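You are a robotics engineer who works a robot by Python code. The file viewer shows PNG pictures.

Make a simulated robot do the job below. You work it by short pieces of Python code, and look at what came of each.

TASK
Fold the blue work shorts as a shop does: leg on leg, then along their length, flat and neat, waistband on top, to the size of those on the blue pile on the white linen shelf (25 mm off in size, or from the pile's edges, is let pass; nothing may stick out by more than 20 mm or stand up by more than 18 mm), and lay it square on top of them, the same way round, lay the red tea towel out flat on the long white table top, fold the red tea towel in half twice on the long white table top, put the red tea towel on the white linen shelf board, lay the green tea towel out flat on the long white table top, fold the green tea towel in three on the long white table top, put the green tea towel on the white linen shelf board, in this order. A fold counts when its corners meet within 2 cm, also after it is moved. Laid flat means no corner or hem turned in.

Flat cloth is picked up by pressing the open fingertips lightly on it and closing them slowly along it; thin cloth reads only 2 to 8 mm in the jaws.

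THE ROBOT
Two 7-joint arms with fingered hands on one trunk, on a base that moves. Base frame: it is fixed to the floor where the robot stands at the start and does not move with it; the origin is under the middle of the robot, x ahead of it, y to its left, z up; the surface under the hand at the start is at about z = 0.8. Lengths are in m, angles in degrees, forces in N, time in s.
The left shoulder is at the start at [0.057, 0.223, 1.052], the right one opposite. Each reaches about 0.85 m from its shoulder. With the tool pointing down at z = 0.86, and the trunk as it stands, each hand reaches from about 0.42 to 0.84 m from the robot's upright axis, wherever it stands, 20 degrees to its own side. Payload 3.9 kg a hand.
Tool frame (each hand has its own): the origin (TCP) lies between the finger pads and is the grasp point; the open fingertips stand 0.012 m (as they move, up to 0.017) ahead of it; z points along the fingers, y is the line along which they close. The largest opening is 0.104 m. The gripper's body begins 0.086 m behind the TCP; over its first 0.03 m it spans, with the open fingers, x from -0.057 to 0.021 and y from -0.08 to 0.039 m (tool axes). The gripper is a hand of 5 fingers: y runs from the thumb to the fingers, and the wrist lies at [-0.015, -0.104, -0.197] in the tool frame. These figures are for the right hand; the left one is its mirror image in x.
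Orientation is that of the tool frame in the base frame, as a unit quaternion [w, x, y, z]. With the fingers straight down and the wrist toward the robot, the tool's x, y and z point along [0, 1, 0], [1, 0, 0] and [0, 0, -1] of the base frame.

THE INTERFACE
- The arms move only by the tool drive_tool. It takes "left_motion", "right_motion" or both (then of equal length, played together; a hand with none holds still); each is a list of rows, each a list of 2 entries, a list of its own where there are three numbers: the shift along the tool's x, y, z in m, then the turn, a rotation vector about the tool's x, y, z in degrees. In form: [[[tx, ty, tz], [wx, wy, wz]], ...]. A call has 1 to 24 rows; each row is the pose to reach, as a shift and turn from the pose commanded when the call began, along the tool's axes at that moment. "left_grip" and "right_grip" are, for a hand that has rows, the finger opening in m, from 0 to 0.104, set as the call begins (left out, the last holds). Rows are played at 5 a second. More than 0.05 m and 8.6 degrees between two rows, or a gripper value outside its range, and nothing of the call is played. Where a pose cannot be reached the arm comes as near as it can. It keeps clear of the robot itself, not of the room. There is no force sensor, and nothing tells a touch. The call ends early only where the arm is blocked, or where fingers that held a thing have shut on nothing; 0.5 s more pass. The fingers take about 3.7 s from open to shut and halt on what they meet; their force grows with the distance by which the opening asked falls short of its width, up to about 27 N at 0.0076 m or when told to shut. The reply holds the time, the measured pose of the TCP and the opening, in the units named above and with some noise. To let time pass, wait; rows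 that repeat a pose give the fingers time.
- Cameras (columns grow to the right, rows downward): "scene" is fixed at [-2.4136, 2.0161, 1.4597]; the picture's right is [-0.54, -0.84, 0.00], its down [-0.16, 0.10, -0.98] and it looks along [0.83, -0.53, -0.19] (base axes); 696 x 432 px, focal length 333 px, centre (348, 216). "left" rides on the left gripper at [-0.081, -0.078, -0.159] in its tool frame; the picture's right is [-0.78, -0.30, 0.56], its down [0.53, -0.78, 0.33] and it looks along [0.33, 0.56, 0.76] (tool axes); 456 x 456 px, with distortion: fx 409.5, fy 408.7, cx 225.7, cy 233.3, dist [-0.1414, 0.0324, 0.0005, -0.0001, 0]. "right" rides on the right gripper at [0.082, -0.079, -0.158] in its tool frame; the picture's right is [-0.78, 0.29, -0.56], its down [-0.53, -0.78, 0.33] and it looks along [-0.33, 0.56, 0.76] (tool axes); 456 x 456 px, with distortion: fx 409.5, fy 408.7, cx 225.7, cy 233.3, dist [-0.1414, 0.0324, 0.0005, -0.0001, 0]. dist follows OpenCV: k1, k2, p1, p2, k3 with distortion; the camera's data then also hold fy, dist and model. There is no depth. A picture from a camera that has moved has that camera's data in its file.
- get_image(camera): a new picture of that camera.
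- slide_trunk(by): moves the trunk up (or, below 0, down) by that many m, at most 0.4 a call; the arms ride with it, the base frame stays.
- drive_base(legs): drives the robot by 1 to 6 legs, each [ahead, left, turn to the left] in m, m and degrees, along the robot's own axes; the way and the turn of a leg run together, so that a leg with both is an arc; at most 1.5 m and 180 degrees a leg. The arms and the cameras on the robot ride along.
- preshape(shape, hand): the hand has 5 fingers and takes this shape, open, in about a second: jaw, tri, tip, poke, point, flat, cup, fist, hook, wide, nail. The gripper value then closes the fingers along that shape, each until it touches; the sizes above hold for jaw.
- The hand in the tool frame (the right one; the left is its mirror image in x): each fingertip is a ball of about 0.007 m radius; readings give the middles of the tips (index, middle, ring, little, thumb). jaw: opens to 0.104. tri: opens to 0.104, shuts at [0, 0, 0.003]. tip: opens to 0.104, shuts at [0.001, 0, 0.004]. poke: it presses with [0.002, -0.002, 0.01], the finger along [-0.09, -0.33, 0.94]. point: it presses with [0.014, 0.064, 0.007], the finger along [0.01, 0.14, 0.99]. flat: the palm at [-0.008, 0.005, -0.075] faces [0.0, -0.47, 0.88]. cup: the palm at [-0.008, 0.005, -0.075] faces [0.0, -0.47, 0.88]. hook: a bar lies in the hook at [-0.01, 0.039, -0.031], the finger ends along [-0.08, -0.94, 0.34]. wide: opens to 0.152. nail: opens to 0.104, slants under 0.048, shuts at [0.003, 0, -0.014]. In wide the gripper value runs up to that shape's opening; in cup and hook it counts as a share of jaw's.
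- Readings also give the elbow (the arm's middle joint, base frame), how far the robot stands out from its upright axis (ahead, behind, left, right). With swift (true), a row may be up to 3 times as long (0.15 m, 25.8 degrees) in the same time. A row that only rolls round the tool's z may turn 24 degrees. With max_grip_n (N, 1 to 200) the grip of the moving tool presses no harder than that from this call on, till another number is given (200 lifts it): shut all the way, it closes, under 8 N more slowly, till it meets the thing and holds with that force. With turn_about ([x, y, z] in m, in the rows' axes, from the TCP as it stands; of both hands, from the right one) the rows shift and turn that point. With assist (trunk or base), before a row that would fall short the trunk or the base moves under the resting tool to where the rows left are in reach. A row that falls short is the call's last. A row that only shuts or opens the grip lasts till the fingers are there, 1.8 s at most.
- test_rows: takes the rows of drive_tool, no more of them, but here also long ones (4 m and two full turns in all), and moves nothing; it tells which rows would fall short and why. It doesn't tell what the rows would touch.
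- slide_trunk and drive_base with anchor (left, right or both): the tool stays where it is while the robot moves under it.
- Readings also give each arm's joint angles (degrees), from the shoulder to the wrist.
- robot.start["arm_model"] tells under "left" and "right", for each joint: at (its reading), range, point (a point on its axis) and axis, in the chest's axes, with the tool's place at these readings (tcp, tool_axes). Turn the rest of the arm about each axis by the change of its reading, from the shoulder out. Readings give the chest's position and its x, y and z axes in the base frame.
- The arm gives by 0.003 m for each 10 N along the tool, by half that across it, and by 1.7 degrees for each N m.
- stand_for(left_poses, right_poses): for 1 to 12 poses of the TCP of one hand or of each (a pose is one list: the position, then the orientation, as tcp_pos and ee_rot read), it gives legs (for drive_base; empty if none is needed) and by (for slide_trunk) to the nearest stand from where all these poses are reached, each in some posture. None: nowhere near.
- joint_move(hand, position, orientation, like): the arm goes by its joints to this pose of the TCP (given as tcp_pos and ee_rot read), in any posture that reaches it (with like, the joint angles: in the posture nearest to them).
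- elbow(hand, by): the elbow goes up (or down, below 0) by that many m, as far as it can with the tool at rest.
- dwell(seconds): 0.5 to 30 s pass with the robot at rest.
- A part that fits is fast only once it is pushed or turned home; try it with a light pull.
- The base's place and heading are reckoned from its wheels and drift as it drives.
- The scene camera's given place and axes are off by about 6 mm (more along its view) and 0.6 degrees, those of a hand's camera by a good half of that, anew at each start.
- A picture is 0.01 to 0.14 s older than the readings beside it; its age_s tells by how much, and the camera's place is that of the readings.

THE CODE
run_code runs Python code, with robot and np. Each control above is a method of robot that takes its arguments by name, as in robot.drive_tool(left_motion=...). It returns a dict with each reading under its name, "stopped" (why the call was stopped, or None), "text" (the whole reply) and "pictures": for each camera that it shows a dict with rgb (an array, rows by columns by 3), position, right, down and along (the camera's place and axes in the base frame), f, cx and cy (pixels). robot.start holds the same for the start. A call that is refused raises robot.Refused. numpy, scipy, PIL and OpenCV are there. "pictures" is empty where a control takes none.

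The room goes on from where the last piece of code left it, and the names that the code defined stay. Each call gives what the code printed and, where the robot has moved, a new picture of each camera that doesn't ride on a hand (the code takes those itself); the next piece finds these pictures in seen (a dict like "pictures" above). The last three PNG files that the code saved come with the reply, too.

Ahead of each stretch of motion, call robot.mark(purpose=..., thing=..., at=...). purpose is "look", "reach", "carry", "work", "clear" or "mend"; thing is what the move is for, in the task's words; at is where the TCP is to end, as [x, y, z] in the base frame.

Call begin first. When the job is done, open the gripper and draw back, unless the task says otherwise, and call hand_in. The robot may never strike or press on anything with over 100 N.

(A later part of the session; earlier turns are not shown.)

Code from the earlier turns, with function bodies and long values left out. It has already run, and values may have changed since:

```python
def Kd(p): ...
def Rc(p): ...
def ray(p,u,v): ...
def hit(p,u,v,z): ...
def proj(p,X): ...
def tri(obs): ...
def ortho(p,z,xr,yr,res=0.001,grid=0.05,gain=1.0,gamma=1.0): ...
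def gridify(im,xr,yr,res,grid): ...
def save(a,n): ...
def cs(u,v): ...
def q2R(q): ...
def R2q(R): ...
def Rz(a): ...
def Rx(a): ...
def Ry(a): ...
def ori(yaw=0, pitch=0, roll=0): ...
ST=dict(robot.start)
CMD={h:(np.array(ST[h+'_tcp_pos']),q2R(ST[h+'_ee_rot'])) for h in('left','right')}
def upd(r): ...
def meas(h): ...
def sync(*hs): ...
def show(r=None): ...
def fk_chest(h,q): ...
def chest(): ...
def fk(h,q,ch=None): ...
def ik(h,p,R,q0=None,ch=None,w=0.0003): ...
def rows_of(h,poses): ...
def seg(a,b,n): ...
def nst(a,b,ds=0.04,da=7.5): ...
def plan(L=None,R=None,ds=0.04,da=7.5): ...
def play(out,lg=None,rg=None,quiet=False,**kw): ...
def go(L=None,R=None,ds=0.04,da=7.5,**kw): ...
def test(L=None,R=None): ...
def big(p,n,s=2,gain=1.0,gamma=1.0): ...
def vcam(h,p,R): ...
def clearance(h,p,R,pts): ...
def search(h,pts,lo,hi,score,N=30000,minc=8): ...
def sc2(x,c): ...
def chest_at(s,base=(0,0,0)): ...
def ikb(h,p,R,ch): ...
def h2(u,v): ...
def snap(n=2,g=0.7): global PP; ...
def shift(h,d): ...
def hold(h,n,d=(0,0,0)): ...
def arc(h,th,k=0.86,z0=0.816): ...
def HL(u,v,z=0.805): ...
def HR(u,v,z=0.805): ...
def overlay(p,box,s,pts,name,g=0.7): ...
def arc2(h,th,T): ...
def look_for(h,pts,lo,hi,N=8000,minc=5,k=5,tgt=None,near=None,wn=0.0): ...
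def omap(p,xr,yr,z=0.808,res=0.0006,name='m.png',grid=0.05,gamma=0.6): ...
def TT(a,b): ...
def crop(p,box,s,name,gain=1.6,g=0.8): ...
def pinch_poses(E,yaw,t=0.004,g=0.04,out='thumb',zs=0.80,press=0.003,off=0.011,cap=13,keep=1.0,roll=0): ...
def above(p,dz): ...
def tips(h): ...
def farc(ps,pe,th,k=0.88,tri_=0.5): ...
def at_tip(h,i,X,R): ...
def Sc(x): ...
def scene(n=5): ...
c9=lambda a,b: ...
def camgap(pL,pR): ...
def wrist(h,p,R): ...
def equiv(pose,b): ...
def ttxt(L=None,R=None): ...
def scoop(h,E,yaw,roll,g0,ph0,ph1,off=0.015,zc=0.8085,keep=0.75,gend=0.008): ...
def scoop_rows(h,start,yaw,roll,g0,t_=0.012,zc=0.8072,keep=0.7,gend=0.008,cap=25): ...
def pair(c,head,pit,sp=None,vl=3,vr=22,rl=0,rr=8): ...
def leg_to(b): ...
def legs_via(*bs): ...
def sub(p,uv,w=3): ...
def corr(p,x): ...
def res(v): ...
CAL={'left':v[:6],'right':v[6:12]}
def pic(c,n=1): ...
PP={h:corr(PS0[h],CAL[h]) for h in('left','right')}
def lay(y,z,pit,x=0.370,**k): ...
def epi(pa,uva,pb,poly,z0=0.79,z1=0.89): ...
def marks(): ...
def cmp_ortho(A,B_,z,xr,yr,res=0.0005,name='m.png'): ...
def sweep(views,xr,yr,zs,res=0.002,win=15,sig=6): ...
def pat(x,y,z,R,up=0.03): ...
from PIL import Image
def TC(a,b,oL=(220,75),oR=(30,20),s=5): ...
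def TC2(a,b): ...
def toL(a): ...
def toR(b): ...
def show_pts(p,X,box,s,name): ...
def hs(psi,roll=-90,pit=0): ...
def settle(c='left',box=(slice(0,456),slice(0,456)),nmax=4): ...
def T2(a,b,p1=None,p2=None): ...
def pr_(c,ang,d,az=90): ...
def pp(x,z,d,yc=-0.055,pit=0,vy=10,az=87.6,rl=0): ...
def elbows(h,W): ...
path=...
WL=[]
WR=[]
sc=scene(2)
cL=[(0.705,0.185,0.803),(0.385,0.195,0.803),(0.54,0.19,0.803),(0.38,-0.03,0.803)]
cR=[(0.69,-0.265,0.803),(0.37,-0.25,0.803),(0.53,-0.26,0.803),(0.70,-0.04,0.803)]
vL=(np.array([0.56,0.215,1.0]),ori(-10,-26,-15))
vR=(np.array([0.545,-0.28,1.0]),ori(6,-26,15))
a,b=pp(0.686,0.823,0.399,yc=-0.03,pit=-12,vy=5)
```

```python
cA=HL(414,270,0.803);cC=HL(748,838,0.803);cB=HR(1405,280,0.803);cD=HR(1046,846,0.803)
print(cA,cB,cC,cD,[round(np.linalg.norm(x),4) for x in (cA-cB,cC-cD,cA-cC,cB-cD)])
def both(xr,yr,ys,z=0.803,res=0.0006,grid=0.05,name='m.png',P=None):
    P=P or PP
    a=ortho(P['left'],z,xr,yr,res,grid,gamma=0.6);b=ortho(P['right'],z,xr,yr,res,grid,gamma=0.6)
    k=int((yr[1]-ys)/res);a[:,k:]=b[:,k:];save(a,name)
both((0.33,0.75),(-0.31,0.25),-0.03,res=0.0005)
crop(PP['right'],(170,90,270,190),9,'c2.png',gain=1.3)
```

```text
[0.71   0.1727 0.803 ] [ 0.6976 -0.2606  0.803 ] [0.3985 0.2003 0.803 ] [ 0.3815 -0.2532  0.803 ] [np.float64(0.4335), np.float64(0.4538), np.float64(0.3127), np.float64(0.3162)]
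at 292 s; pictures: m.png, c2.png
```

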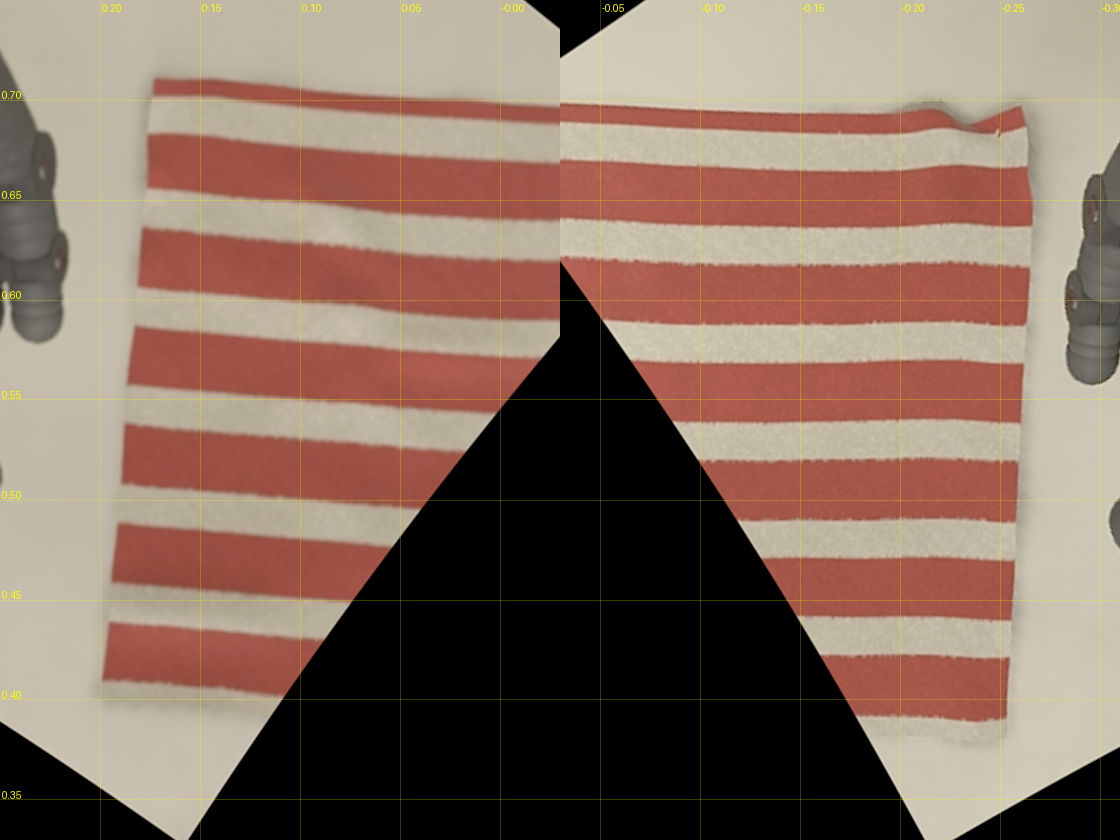

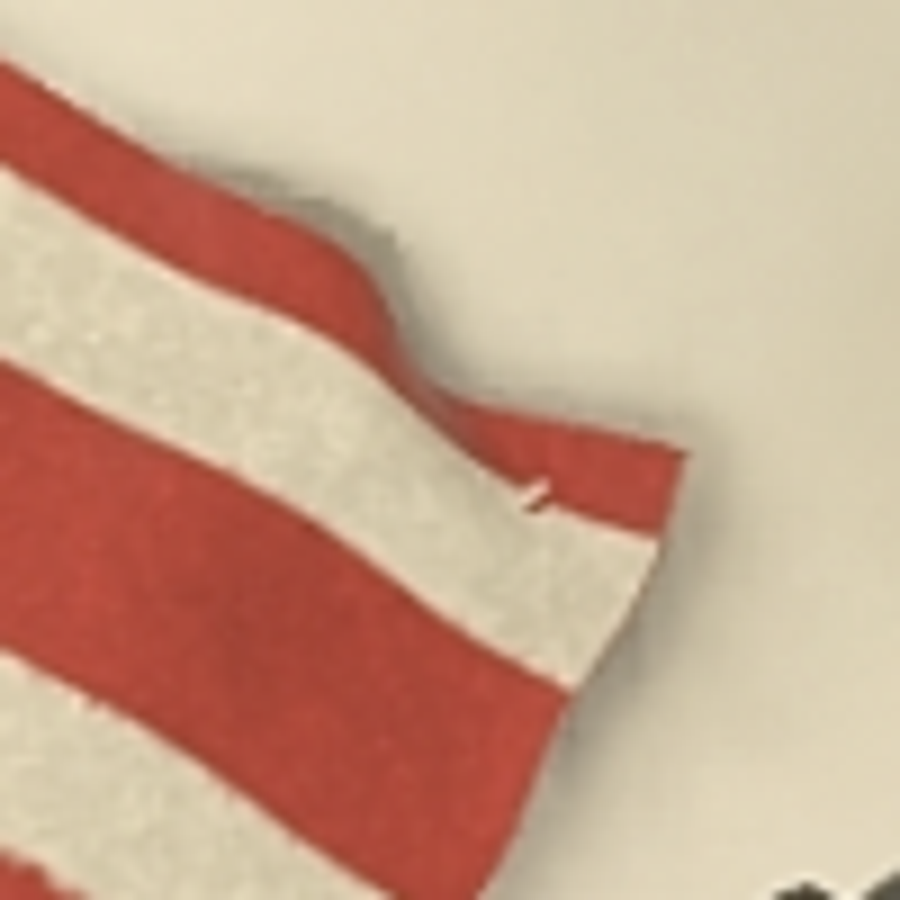

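```python
sc=scene(8);box=(325,195,395,225)
crop(sc,box,16,'s.png',gain=1.15)
show_pts(sc,[cA,cB,cC,cD],box,16,'s.png')
print(CAL)
# stripe period check along each end edge
for nm,H,uv in [('L',HL,[(420,284),(440,315),(470,359),(491,395),(521,446),(544,482),(574,536),(597,574),(630,629),(652,666),(684,722),(707,762),(737,818)]),('R',HR,[(1399,299),(1381,333),(1352,387),(1328,422),(1294,471),(1270,505),(1234,558),(1210,592),(1174,648),(1149,683),(1115,739),(1091,773),(1056,828)])]:
    q=np.array([H(*a,0.803) for a in uv]);print(nm,np.linalg.norm(q[2:]-q[:-2],axis=1).round(4))
for h in('left','right'):print(h,PP[h]['position'])
```

```text
{'left': array([-0.00337428, -0.00305154, -0.00286756,  0.00215485,  0.0020526 ,  0.00132958]), 'right': array([ 0.00244898, -0.00479007, -0.00266753,  0.00519414,  0.00125526,  0.00327973])}
L [0.0461 0.0476 0.0492 0.0489 0.0492 0.0494 0.0501 0.0492 0.0491 0.0506 0.0505]
R [0.0504 0.0513 0.0494 0.0482 0.0493 0.0489 0.0495 0.0499 0.0494 0.0488 0.049 ]
left [0.55652834 0.17737959 1.18898072]
right [ 0.54864424 -0.24411657  1.18749308]
at 292 s; pictures: s.png
```

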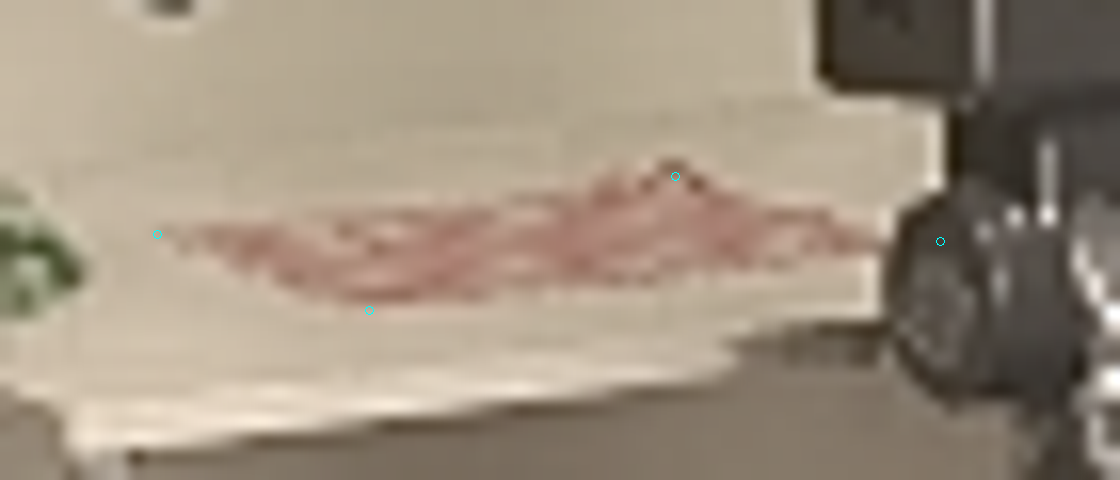

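```python
stL,rowsL=pinch_poses((0.7095,0.153),-4,t=0.002,g=0.028,out='fingers',zs=0.8025,press=0.003,off=0.012,keep=0.7)
Rp=ori(0,-3,5)
pp0=at_tip('right',1,(0.682,-0.238,0.8095),Rp)
pp1=(pp0[0]+[0.003,-0.012,0],Rp)
print(pp0[0],ttxt([above(stL,0.04),stL],[above(pp0,0.04),pp1])[:40])
robot.mark(purpose='work',thing='red tea towel',at=pp1[0].round(3).tolist())
go([above(stL,0.06)],[above(pp0,0.035)],lg=0.028,rg=0.028,quiet=True)
snap(1);Image.open('h.png').save('h0.png');Pa=dict(PP)
go(None,[above(pp0,0.008),pp0,pp1,above(pp1,0.01),(pp1[0]+[0.005,0.005,0.05],Rp)],ds=[0.015,0.005,0.004,0.01,0.025])
snap(2)
sc=scene(6);crop(sc,box,16,'s.png',gain=1.15)
```

```text
[ 0.66037785 -0.22747267  0.81537521] every row is in reach
t 297.2 stop None base [-0.0012, -0.049, -1.5] chest [-0.0101, -0.0463, 1.1477] trunk [-0.263, 0.129]
  left [0.7019 0.1548 0.8699] err [ 0.0013  0.0012 -0.0013] 0.2 gap 0.0285 q [94.8, 28.1, -109.3, 57.7, 79.6, -43.7, 37.3]
  right [ 0.6681 -0.2328  0.8657] err [-0.0003  0.0017  0.0003] 0.2 gap 0.0295 q [83.7, 28.2, -86.5, 63.7, 64.7, -55.0, 41.8]
at 297 s; pictures: scene, h0.png, h.png, s.png
```

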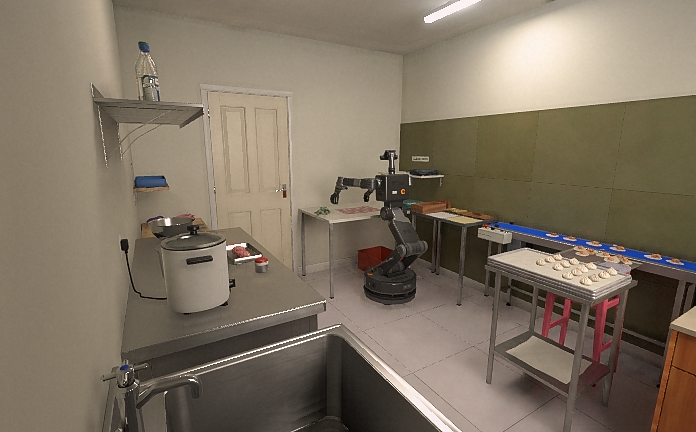

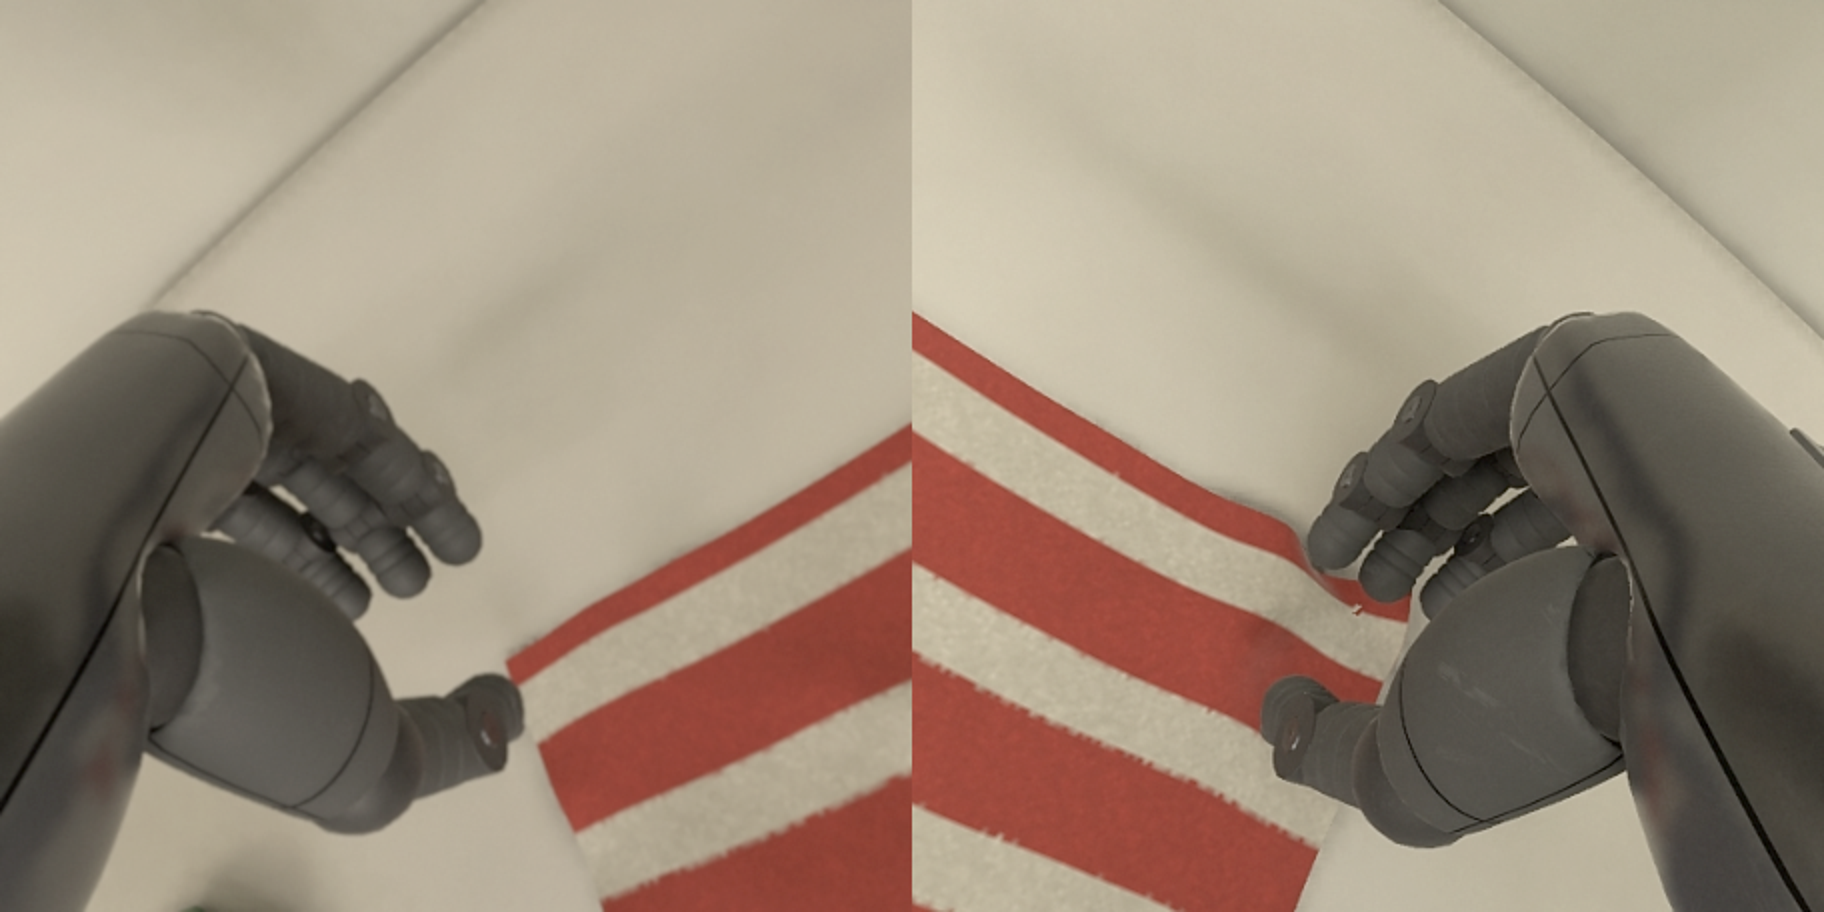

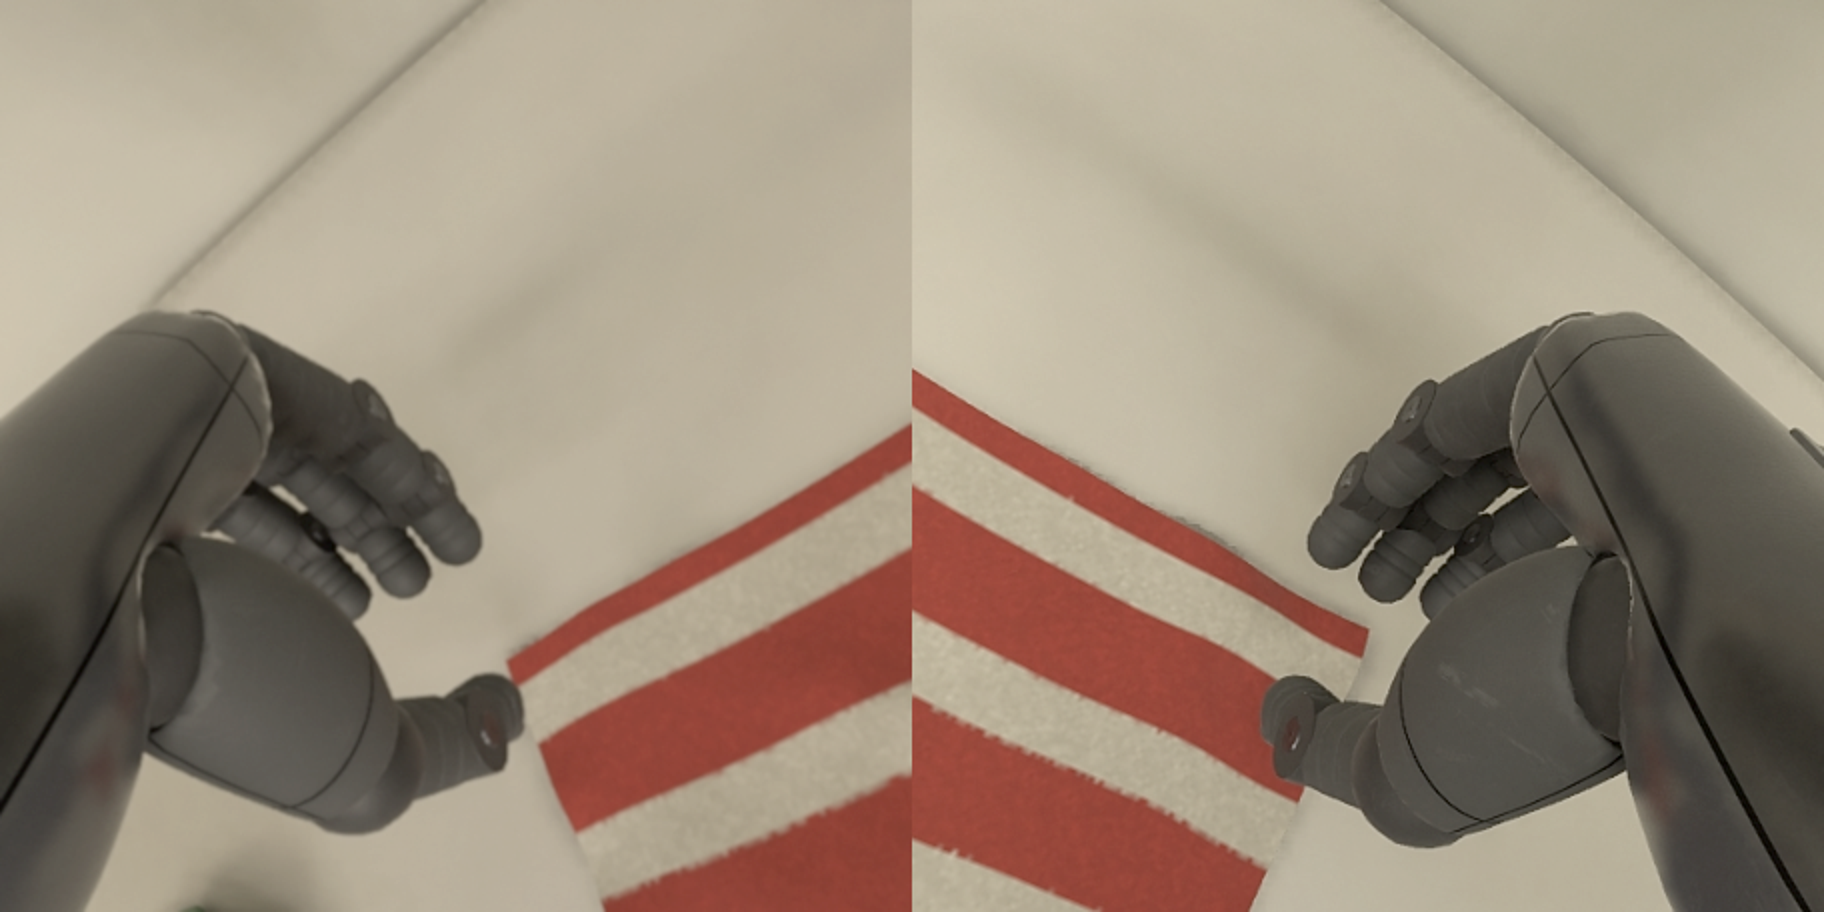

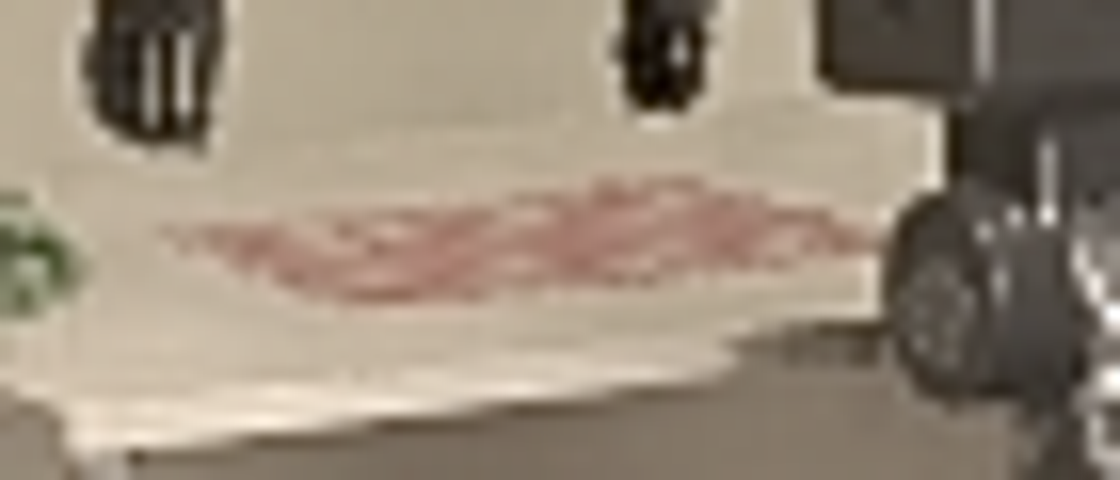

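```python
cA=HL(506,662,0.803);cB=HR(1369,630,0.803)
eA=HL(590,607,0.803);eB=HR(1300,597,0.803)
print(cA,eA,cB,eB,np.linalg.norm(cA-cB))
print(HL(604,910,0.803),HR(1254,908,0.803))
EL=cA+(eA-cA)/np.linalg.norm(eA-cA)*0.019;ER=cB+(eB-cB)/np.linalg.norm(eB-cB)*0.019
stL,rowsL=pinch_poses(EL,-3,t=0.002,g=0.026,out='fingers',zs=0.8025,press=0.003,off=0.012,keep=0.7)
stR,rowsR=pinch_poses(ER,0,t=0.002,g=0.026,out='fingers',zs=0.8025,press=0.003,off=0.012,keep=0.7)
print(stL[0],rowsL[-1][0],stR[0],rowsR[-1][0],len(rowsL))
print(ttxt([stL,rowsL[-1]],[stR,rowsR[-1]]))
```

```text
[0.7102 0.1755 0.803 ] [0.7098 0.1431 0.803 ] [ 0.6928 -0.2688  0.803 ] [ 0.6915 -0.243   0.803 ] 0.4446405851921302
[0.6339 0.18   0.803 ] [ 0.6037 -0.2647  0.803 ]
[0.70203088 0.15691728 0.81118943] [0.69440425 0.15731698 0.81117513] [ 0.68389839 -0.24982407  0.81118943] [ 0.6762613  -0.24982407  0.81117513] 4
every row is in reach
at 297 s; pictures: scene
```

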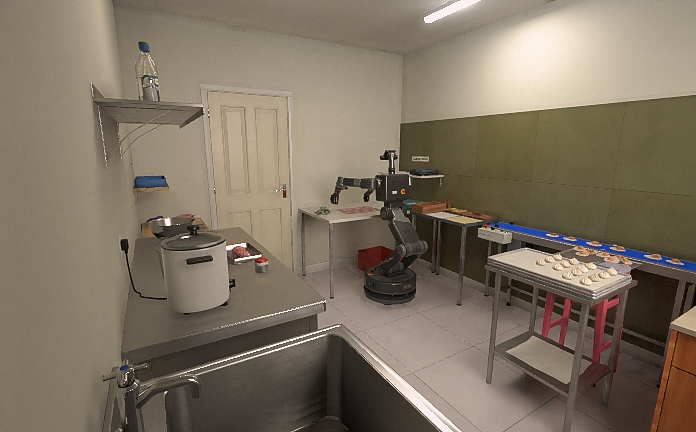

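```python
upd(robot.dwell(seconds=1.0))
robot.mark(purpose='reach',thing='red tea towel',at=stL[0].round(3).tolist())
go([above(stL,0.012),stL],[above(stR,0.012),stR],ds=[0.02,0.006],lg=0.026,rg=0.026,quiet=True)
print(tips('left'),tips('right'))
play({'left':rowsL+[rowsL[-1]]*2,'right':rowsR+[rowsR[-1]]*2},lg=0.0,rg=0.0,max_grip_n=14)
SL=CMD['left'][0].copy();SR=CMD['right'][0].copy()
snap(1);Image.open('h.png').save('h0.png')
robot.mark(purpose='work',thing='red tea towel',at=[0.42,0.18,0.825])
go([shift('left',(-0.008,0,0.028))],[shift('right',(-0.008,0,0.028))],ds=0.012)
snap(1)
```

```text
[[0.7217 0.1505 0.8081]
 [0.724  0.1682 0.8083]
 [0.7257 0.1843 0.8118]
 [0.7287 0.2001 0.8249]
 [0.6821 0.1591 0.8099]] [[ 0.7043 -0.2422  0.8082]
 [ 0.7036 -0.2597  0.8079]
 [ 0.7047 -0.2769  0.8111]
 [ 0.7064 -0.2915  0.8243]
 [ 0.6629 -0.2483  0.8102]]
t 301.5 stop None base [-0.0012, -0.049, -1.5] chest [-0.0114, -0.0468, 1.1481] trunk [-0.263, 0.129]
  left [0.6962 0.1568 0.8127] err [ 0.0018 -0.0005  0.0015] 0.5 gap 0.0 q [88.5, 26.4, -108.8, 53.6, 77.3, -40.1, 38.3]
  right [ 0.677  -0.2494  0.8136] err [0.0007 0.0004 0.0024] 0.3 gap 0.0 q [80.4, 24.9, -90.0, 56.8, 60.5, -50.3, 40.8]
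t 304.1 stop None base [-0.0013, -0.049, -1.5] chest [-0.0104, -0.0465, 1.1489] trunk [-0.263, 0.129]
  left [0.687  0.1579 0.8389] err [ 0.0006  0.0006 -0.0003] 0.4 gap 0.0 q [92.5, 29.1, -110.6, 60.0, 76.8, -42.3, 41.5]
  right [ 0.6684 -0.2485  0.8391] err [ 0.0001  0.0013 -0.0001] 0.3 gap 0.0 q [82.4, 27.6, -89.4, 62.6, 60.1, -53.8, 42.8]
at 304 s; pictures: scene, h0.png, h.png
```

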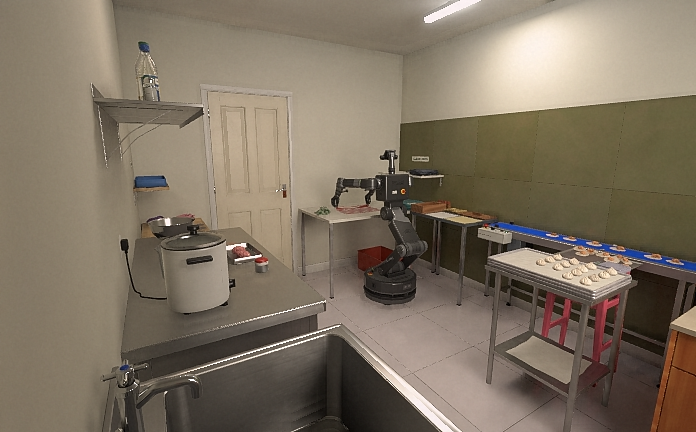

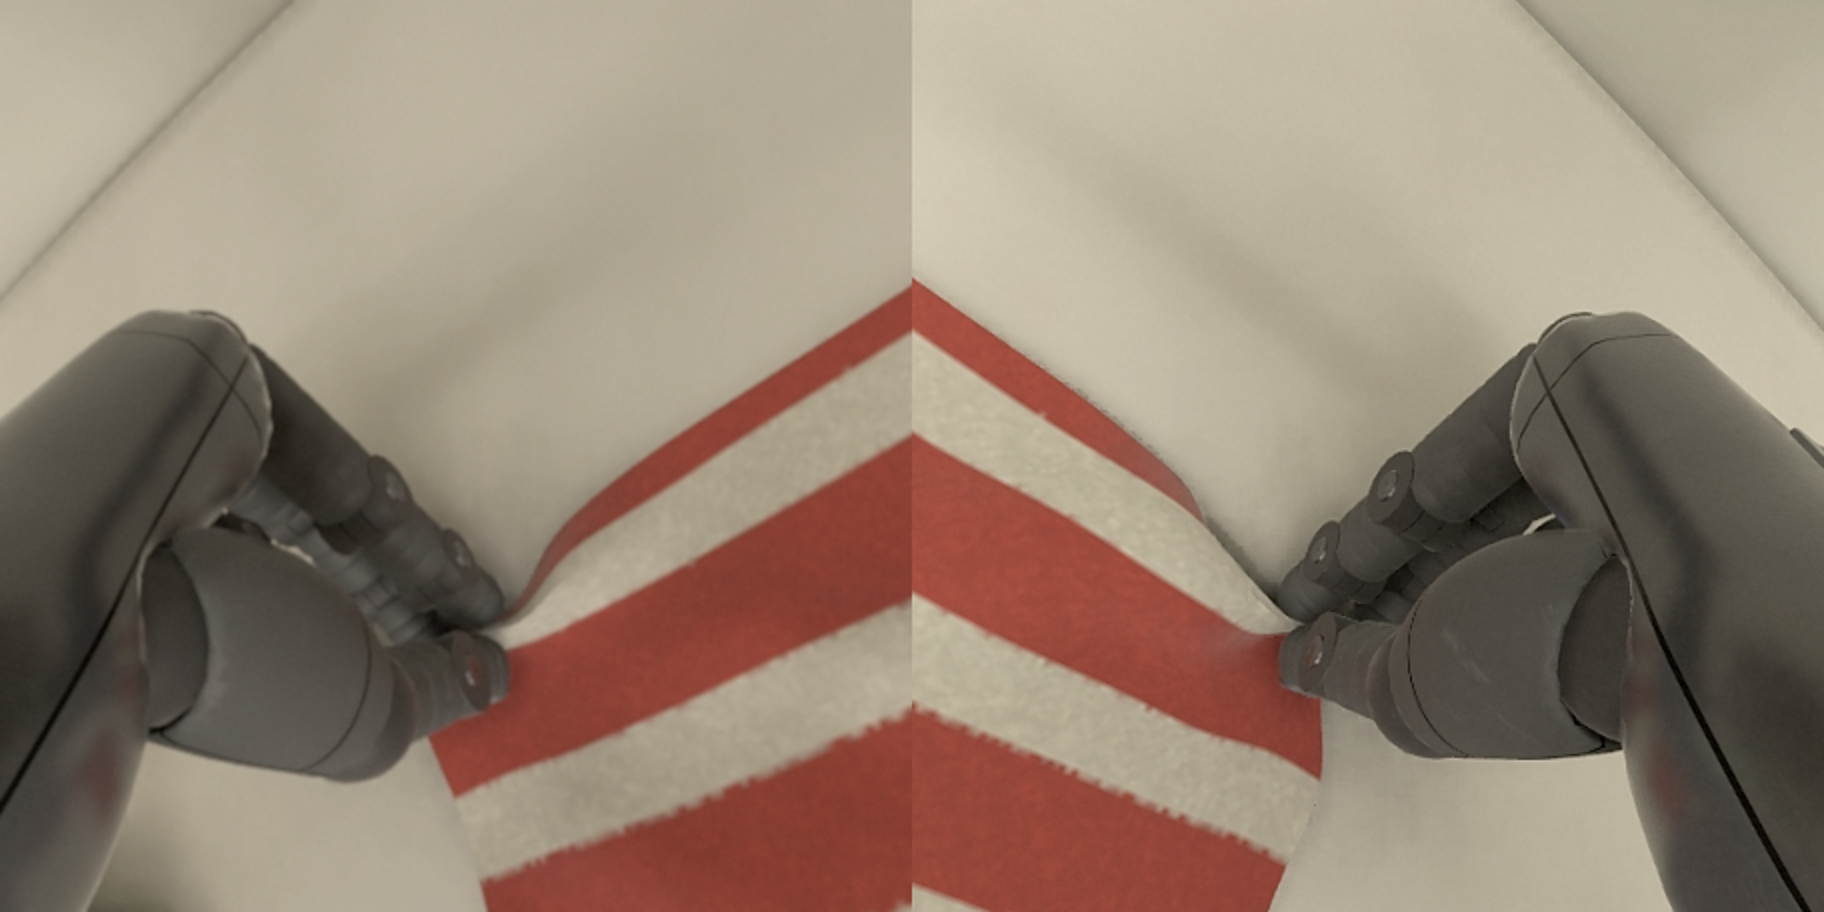

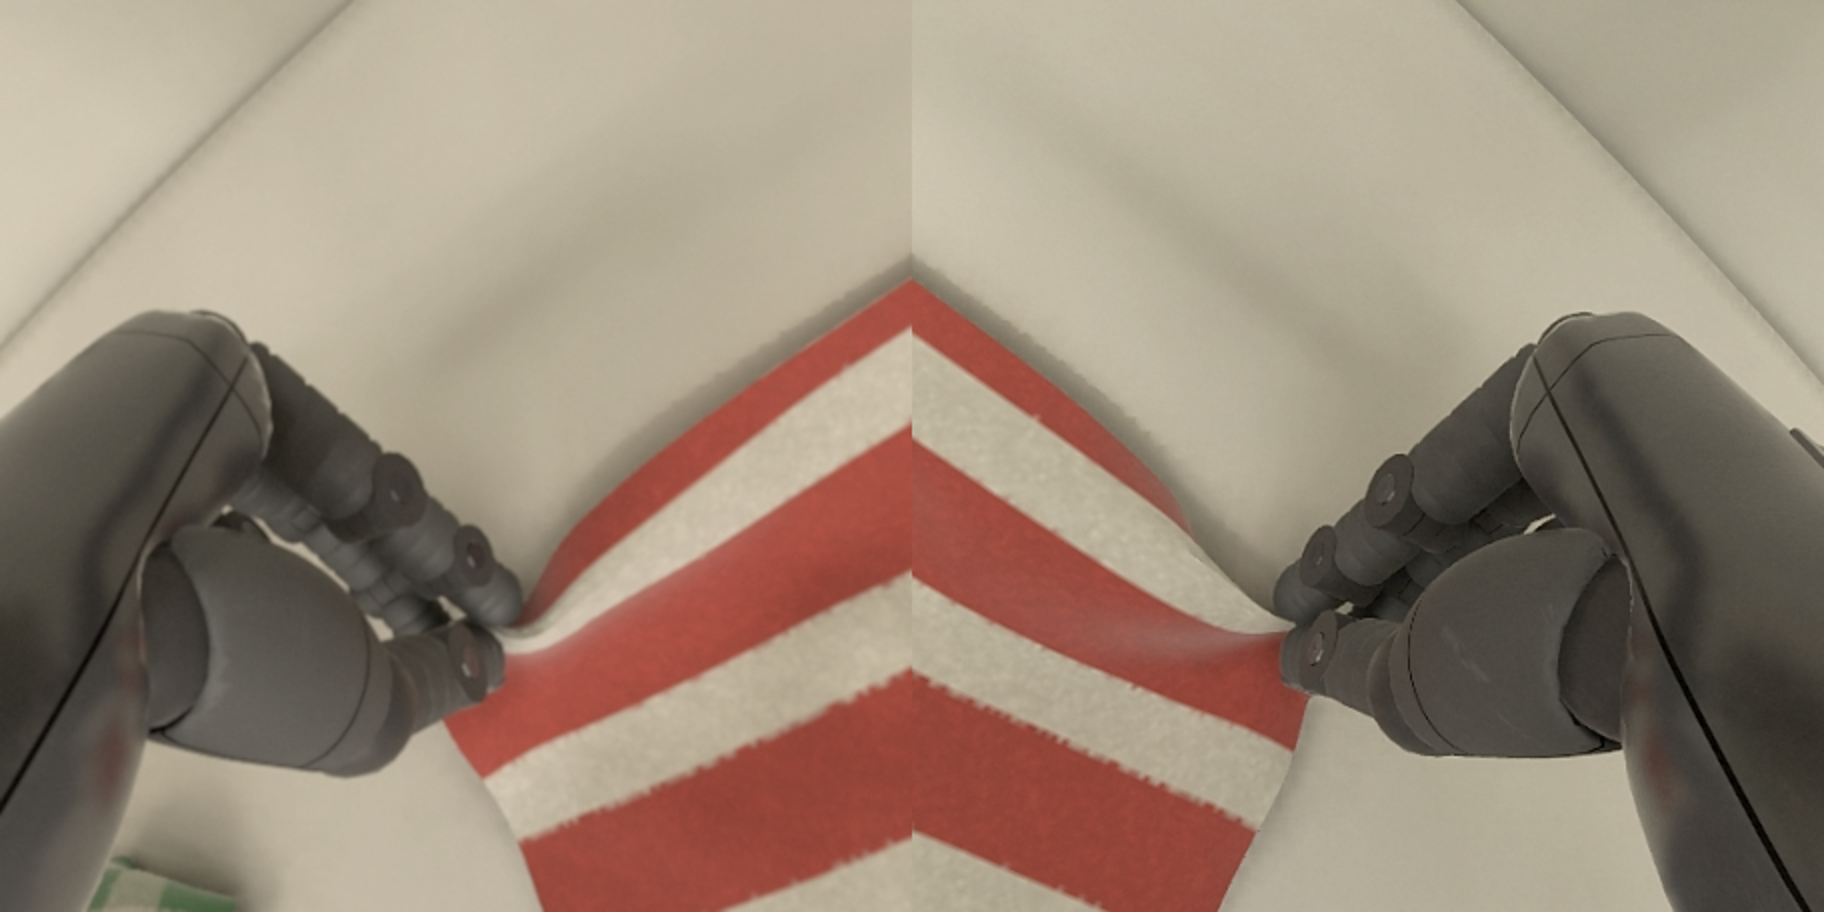

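```python
eL=np.array([0.4197,0.178,0.822]);eR=np.array([0.4043,-0.2327,0.822])
WL=[];WR=[]
for th in (30,50,70,90,110,130,150,163):
    f=th/180;pit=-3+27*f
    WL.append((farc(SL,eL,th,0.88,0.5),ori(-3-4*f,pit,0)));WR.append((farc(SR,eR,th,0.88,0.5),ori(0+3*f,pit,0)))
print([w[0].round(3).tolist() for w in WL]);print(ttxt(WL,WR)[:200]);print(elbows('right',WR))
```

```text
[[0.66, 0.16, 0.865], [0.633, 0.162, 0.893], [0.599, 0.165, 0.916], [0.557, 0.168, 0.938], [0.515, 0.171, 0.92], [0.482, 0.173, 0.899], [0.454, 0.175, 0.873], [0.439, 0.177, 0.853]]
every row is in reach
[[0.295, -0.445, 1.096, 0.0], [0.276, -0.473, 1.104, 0.0], [0.259, -0.495, 1.111, 0.0], [0.238, -0.515, 1.115, 0.0], [0.218, -0.53, 1.103, 0.0], [0.2, -0.54, 1.088, 0.0], [0.188, -0.543, 1.07, 0.0], [0.176, -0.546, 1.057, 0.0]]
at 304 s; pictures: scene
```

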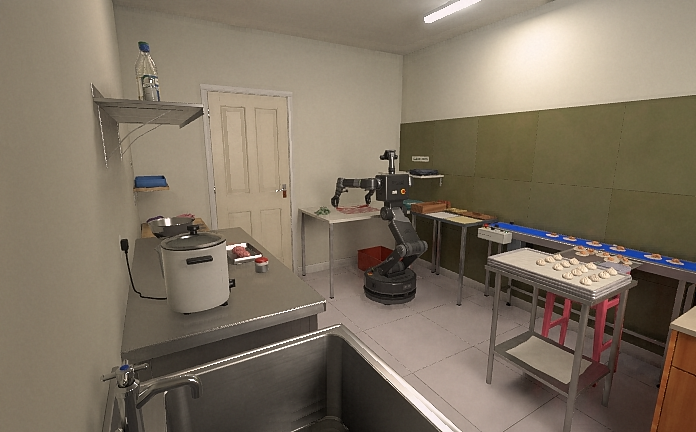

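```python
go(WL,WR,ds=0.026)
snap(1)
print(ST['right_elbow'])
```

```text
t 308.3 stop None base [-0.0013, -0.049, -1.5] chest [-0.0129, -0.0462, 1.1477] trunk [-0.263, 0.129]
  left [0.4399 0.1777 0.8522] err [ 0.0011  0.0011 -0.001 ] 0.1 gap 0.0 q [86.1, 69.1, -117.2, 133.9, -2.5, -58.6, 97.9]
  right [ 0.4239 -0.2331  0.8532] err [0.0007 0.0008 0.0004] 0.2 gap 0.0 q [69.0, 58.3, -98.4, 135.3, -0.1, -73.0, 92.1]
[0.183, -0.544, 1.065]
at 309 s; pictures: scene, h.png
```

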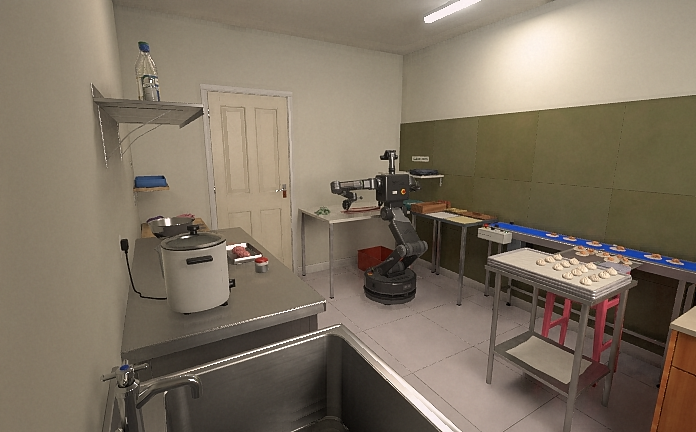

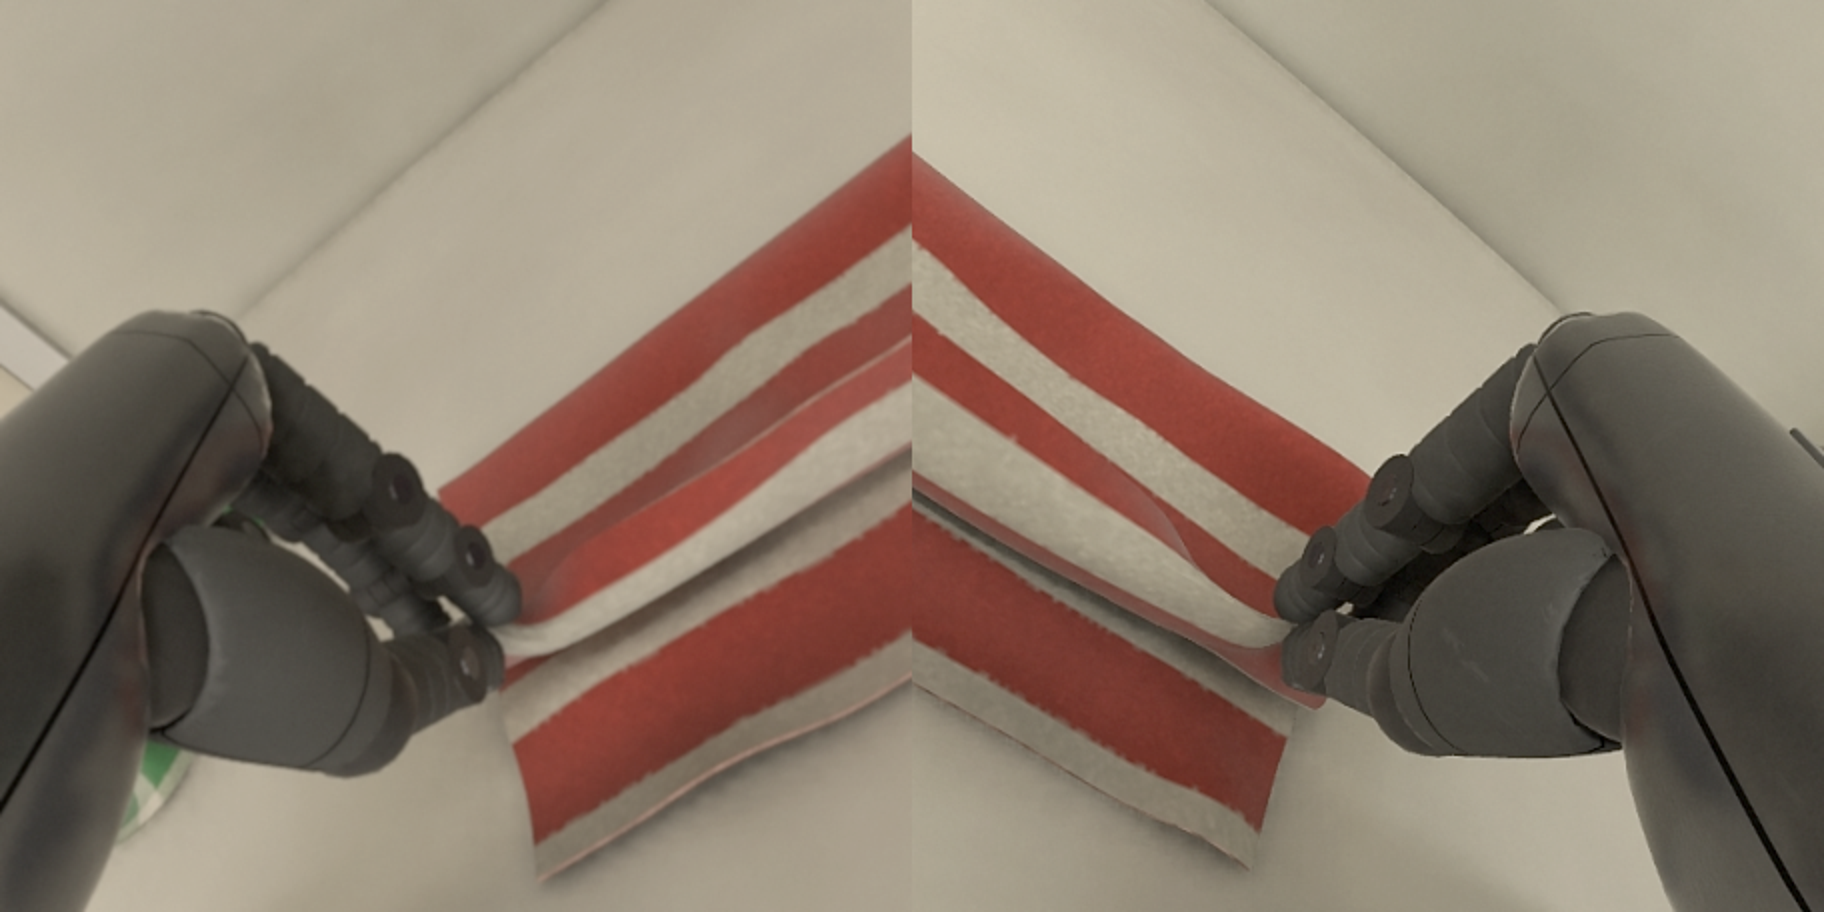

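```python
for z in (0.803,0.81): print(HL(540,882,z),HL(535,846,z),HL(513,745,z),HR(1250,869,z),HR(1259,832,z),HR(1286,738,z))
print('fold',HL(440,492,0.815),HR(1368,478,0.815))
```

```text
[0.3978 0.1987 0.803 ] [0.4069 0.1974 0.803 ] [0.4371 0.1956 0.803 ] [ 0.3845 -0.2515  0.803 ] [ 0.3944 -0.2517  0.803 ] [ 0.4238 -0.2536  0.803 ]
[0.3936 0.195  0.81  ] [0.4023 0.1938 0.81  ] [0.4312 0.1921 0.81  ] [ 0.3806 -0.2478  0.81  ] [ 0.3901 -0.248   0.81  ] [ 0.4183 -0.2498  0.81  ]
fold [0.5418 0.1899 0.815 ] [ 0.5364 -0.2579  0.815 ]
at 309 s; pictures: none, as the robot has not moved
```

```python
eL=(np.array([0.428,0.1782,0.823]),ori(-7,26,0));eR=(np.array([0.415,-0.2318,0.823]),ori(3,26,0))
print(ttxt([eL],[eR])[:30])
go([eL],[eR],ds=0.012)
snap(2)
cmp_=np.concatenate([ortho(PP['left'],0.807,(0.37,0.57),(0.02,0.22),0.00025,0.02,gamma=0.6),ortho(PP['right'],0.807,(0.37,0.57),(-0.28,-0.08),0.00025,0.02,gamma=0.6)],1);save(cmp_,'m.png')
```

```text
every row is in reach
t 310.1 stop None base [-0.0012, -0.049, -1.5] chest [-0.0132, -0.0462, 1.1477] trunk [-0.263, 0.129]
  left [0.4285 0.1792 0.8221] err [ 0.0005  0.001  -0.0009] 0.4 gap 0.0 q [76.6, 68.3, -118.1, 132.1, -19.4, -61.1, 106.5]
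  right [ 0.4157 -0.2307  0.8232] err [0.0007 0.0011 0.0002] 0.2 gap 0.0 q [61.4, 57.2, -100.8, 133.1, -15.1, -73.3, 97.5]
at 310 s; pictures: scene, h.png, m.png
```

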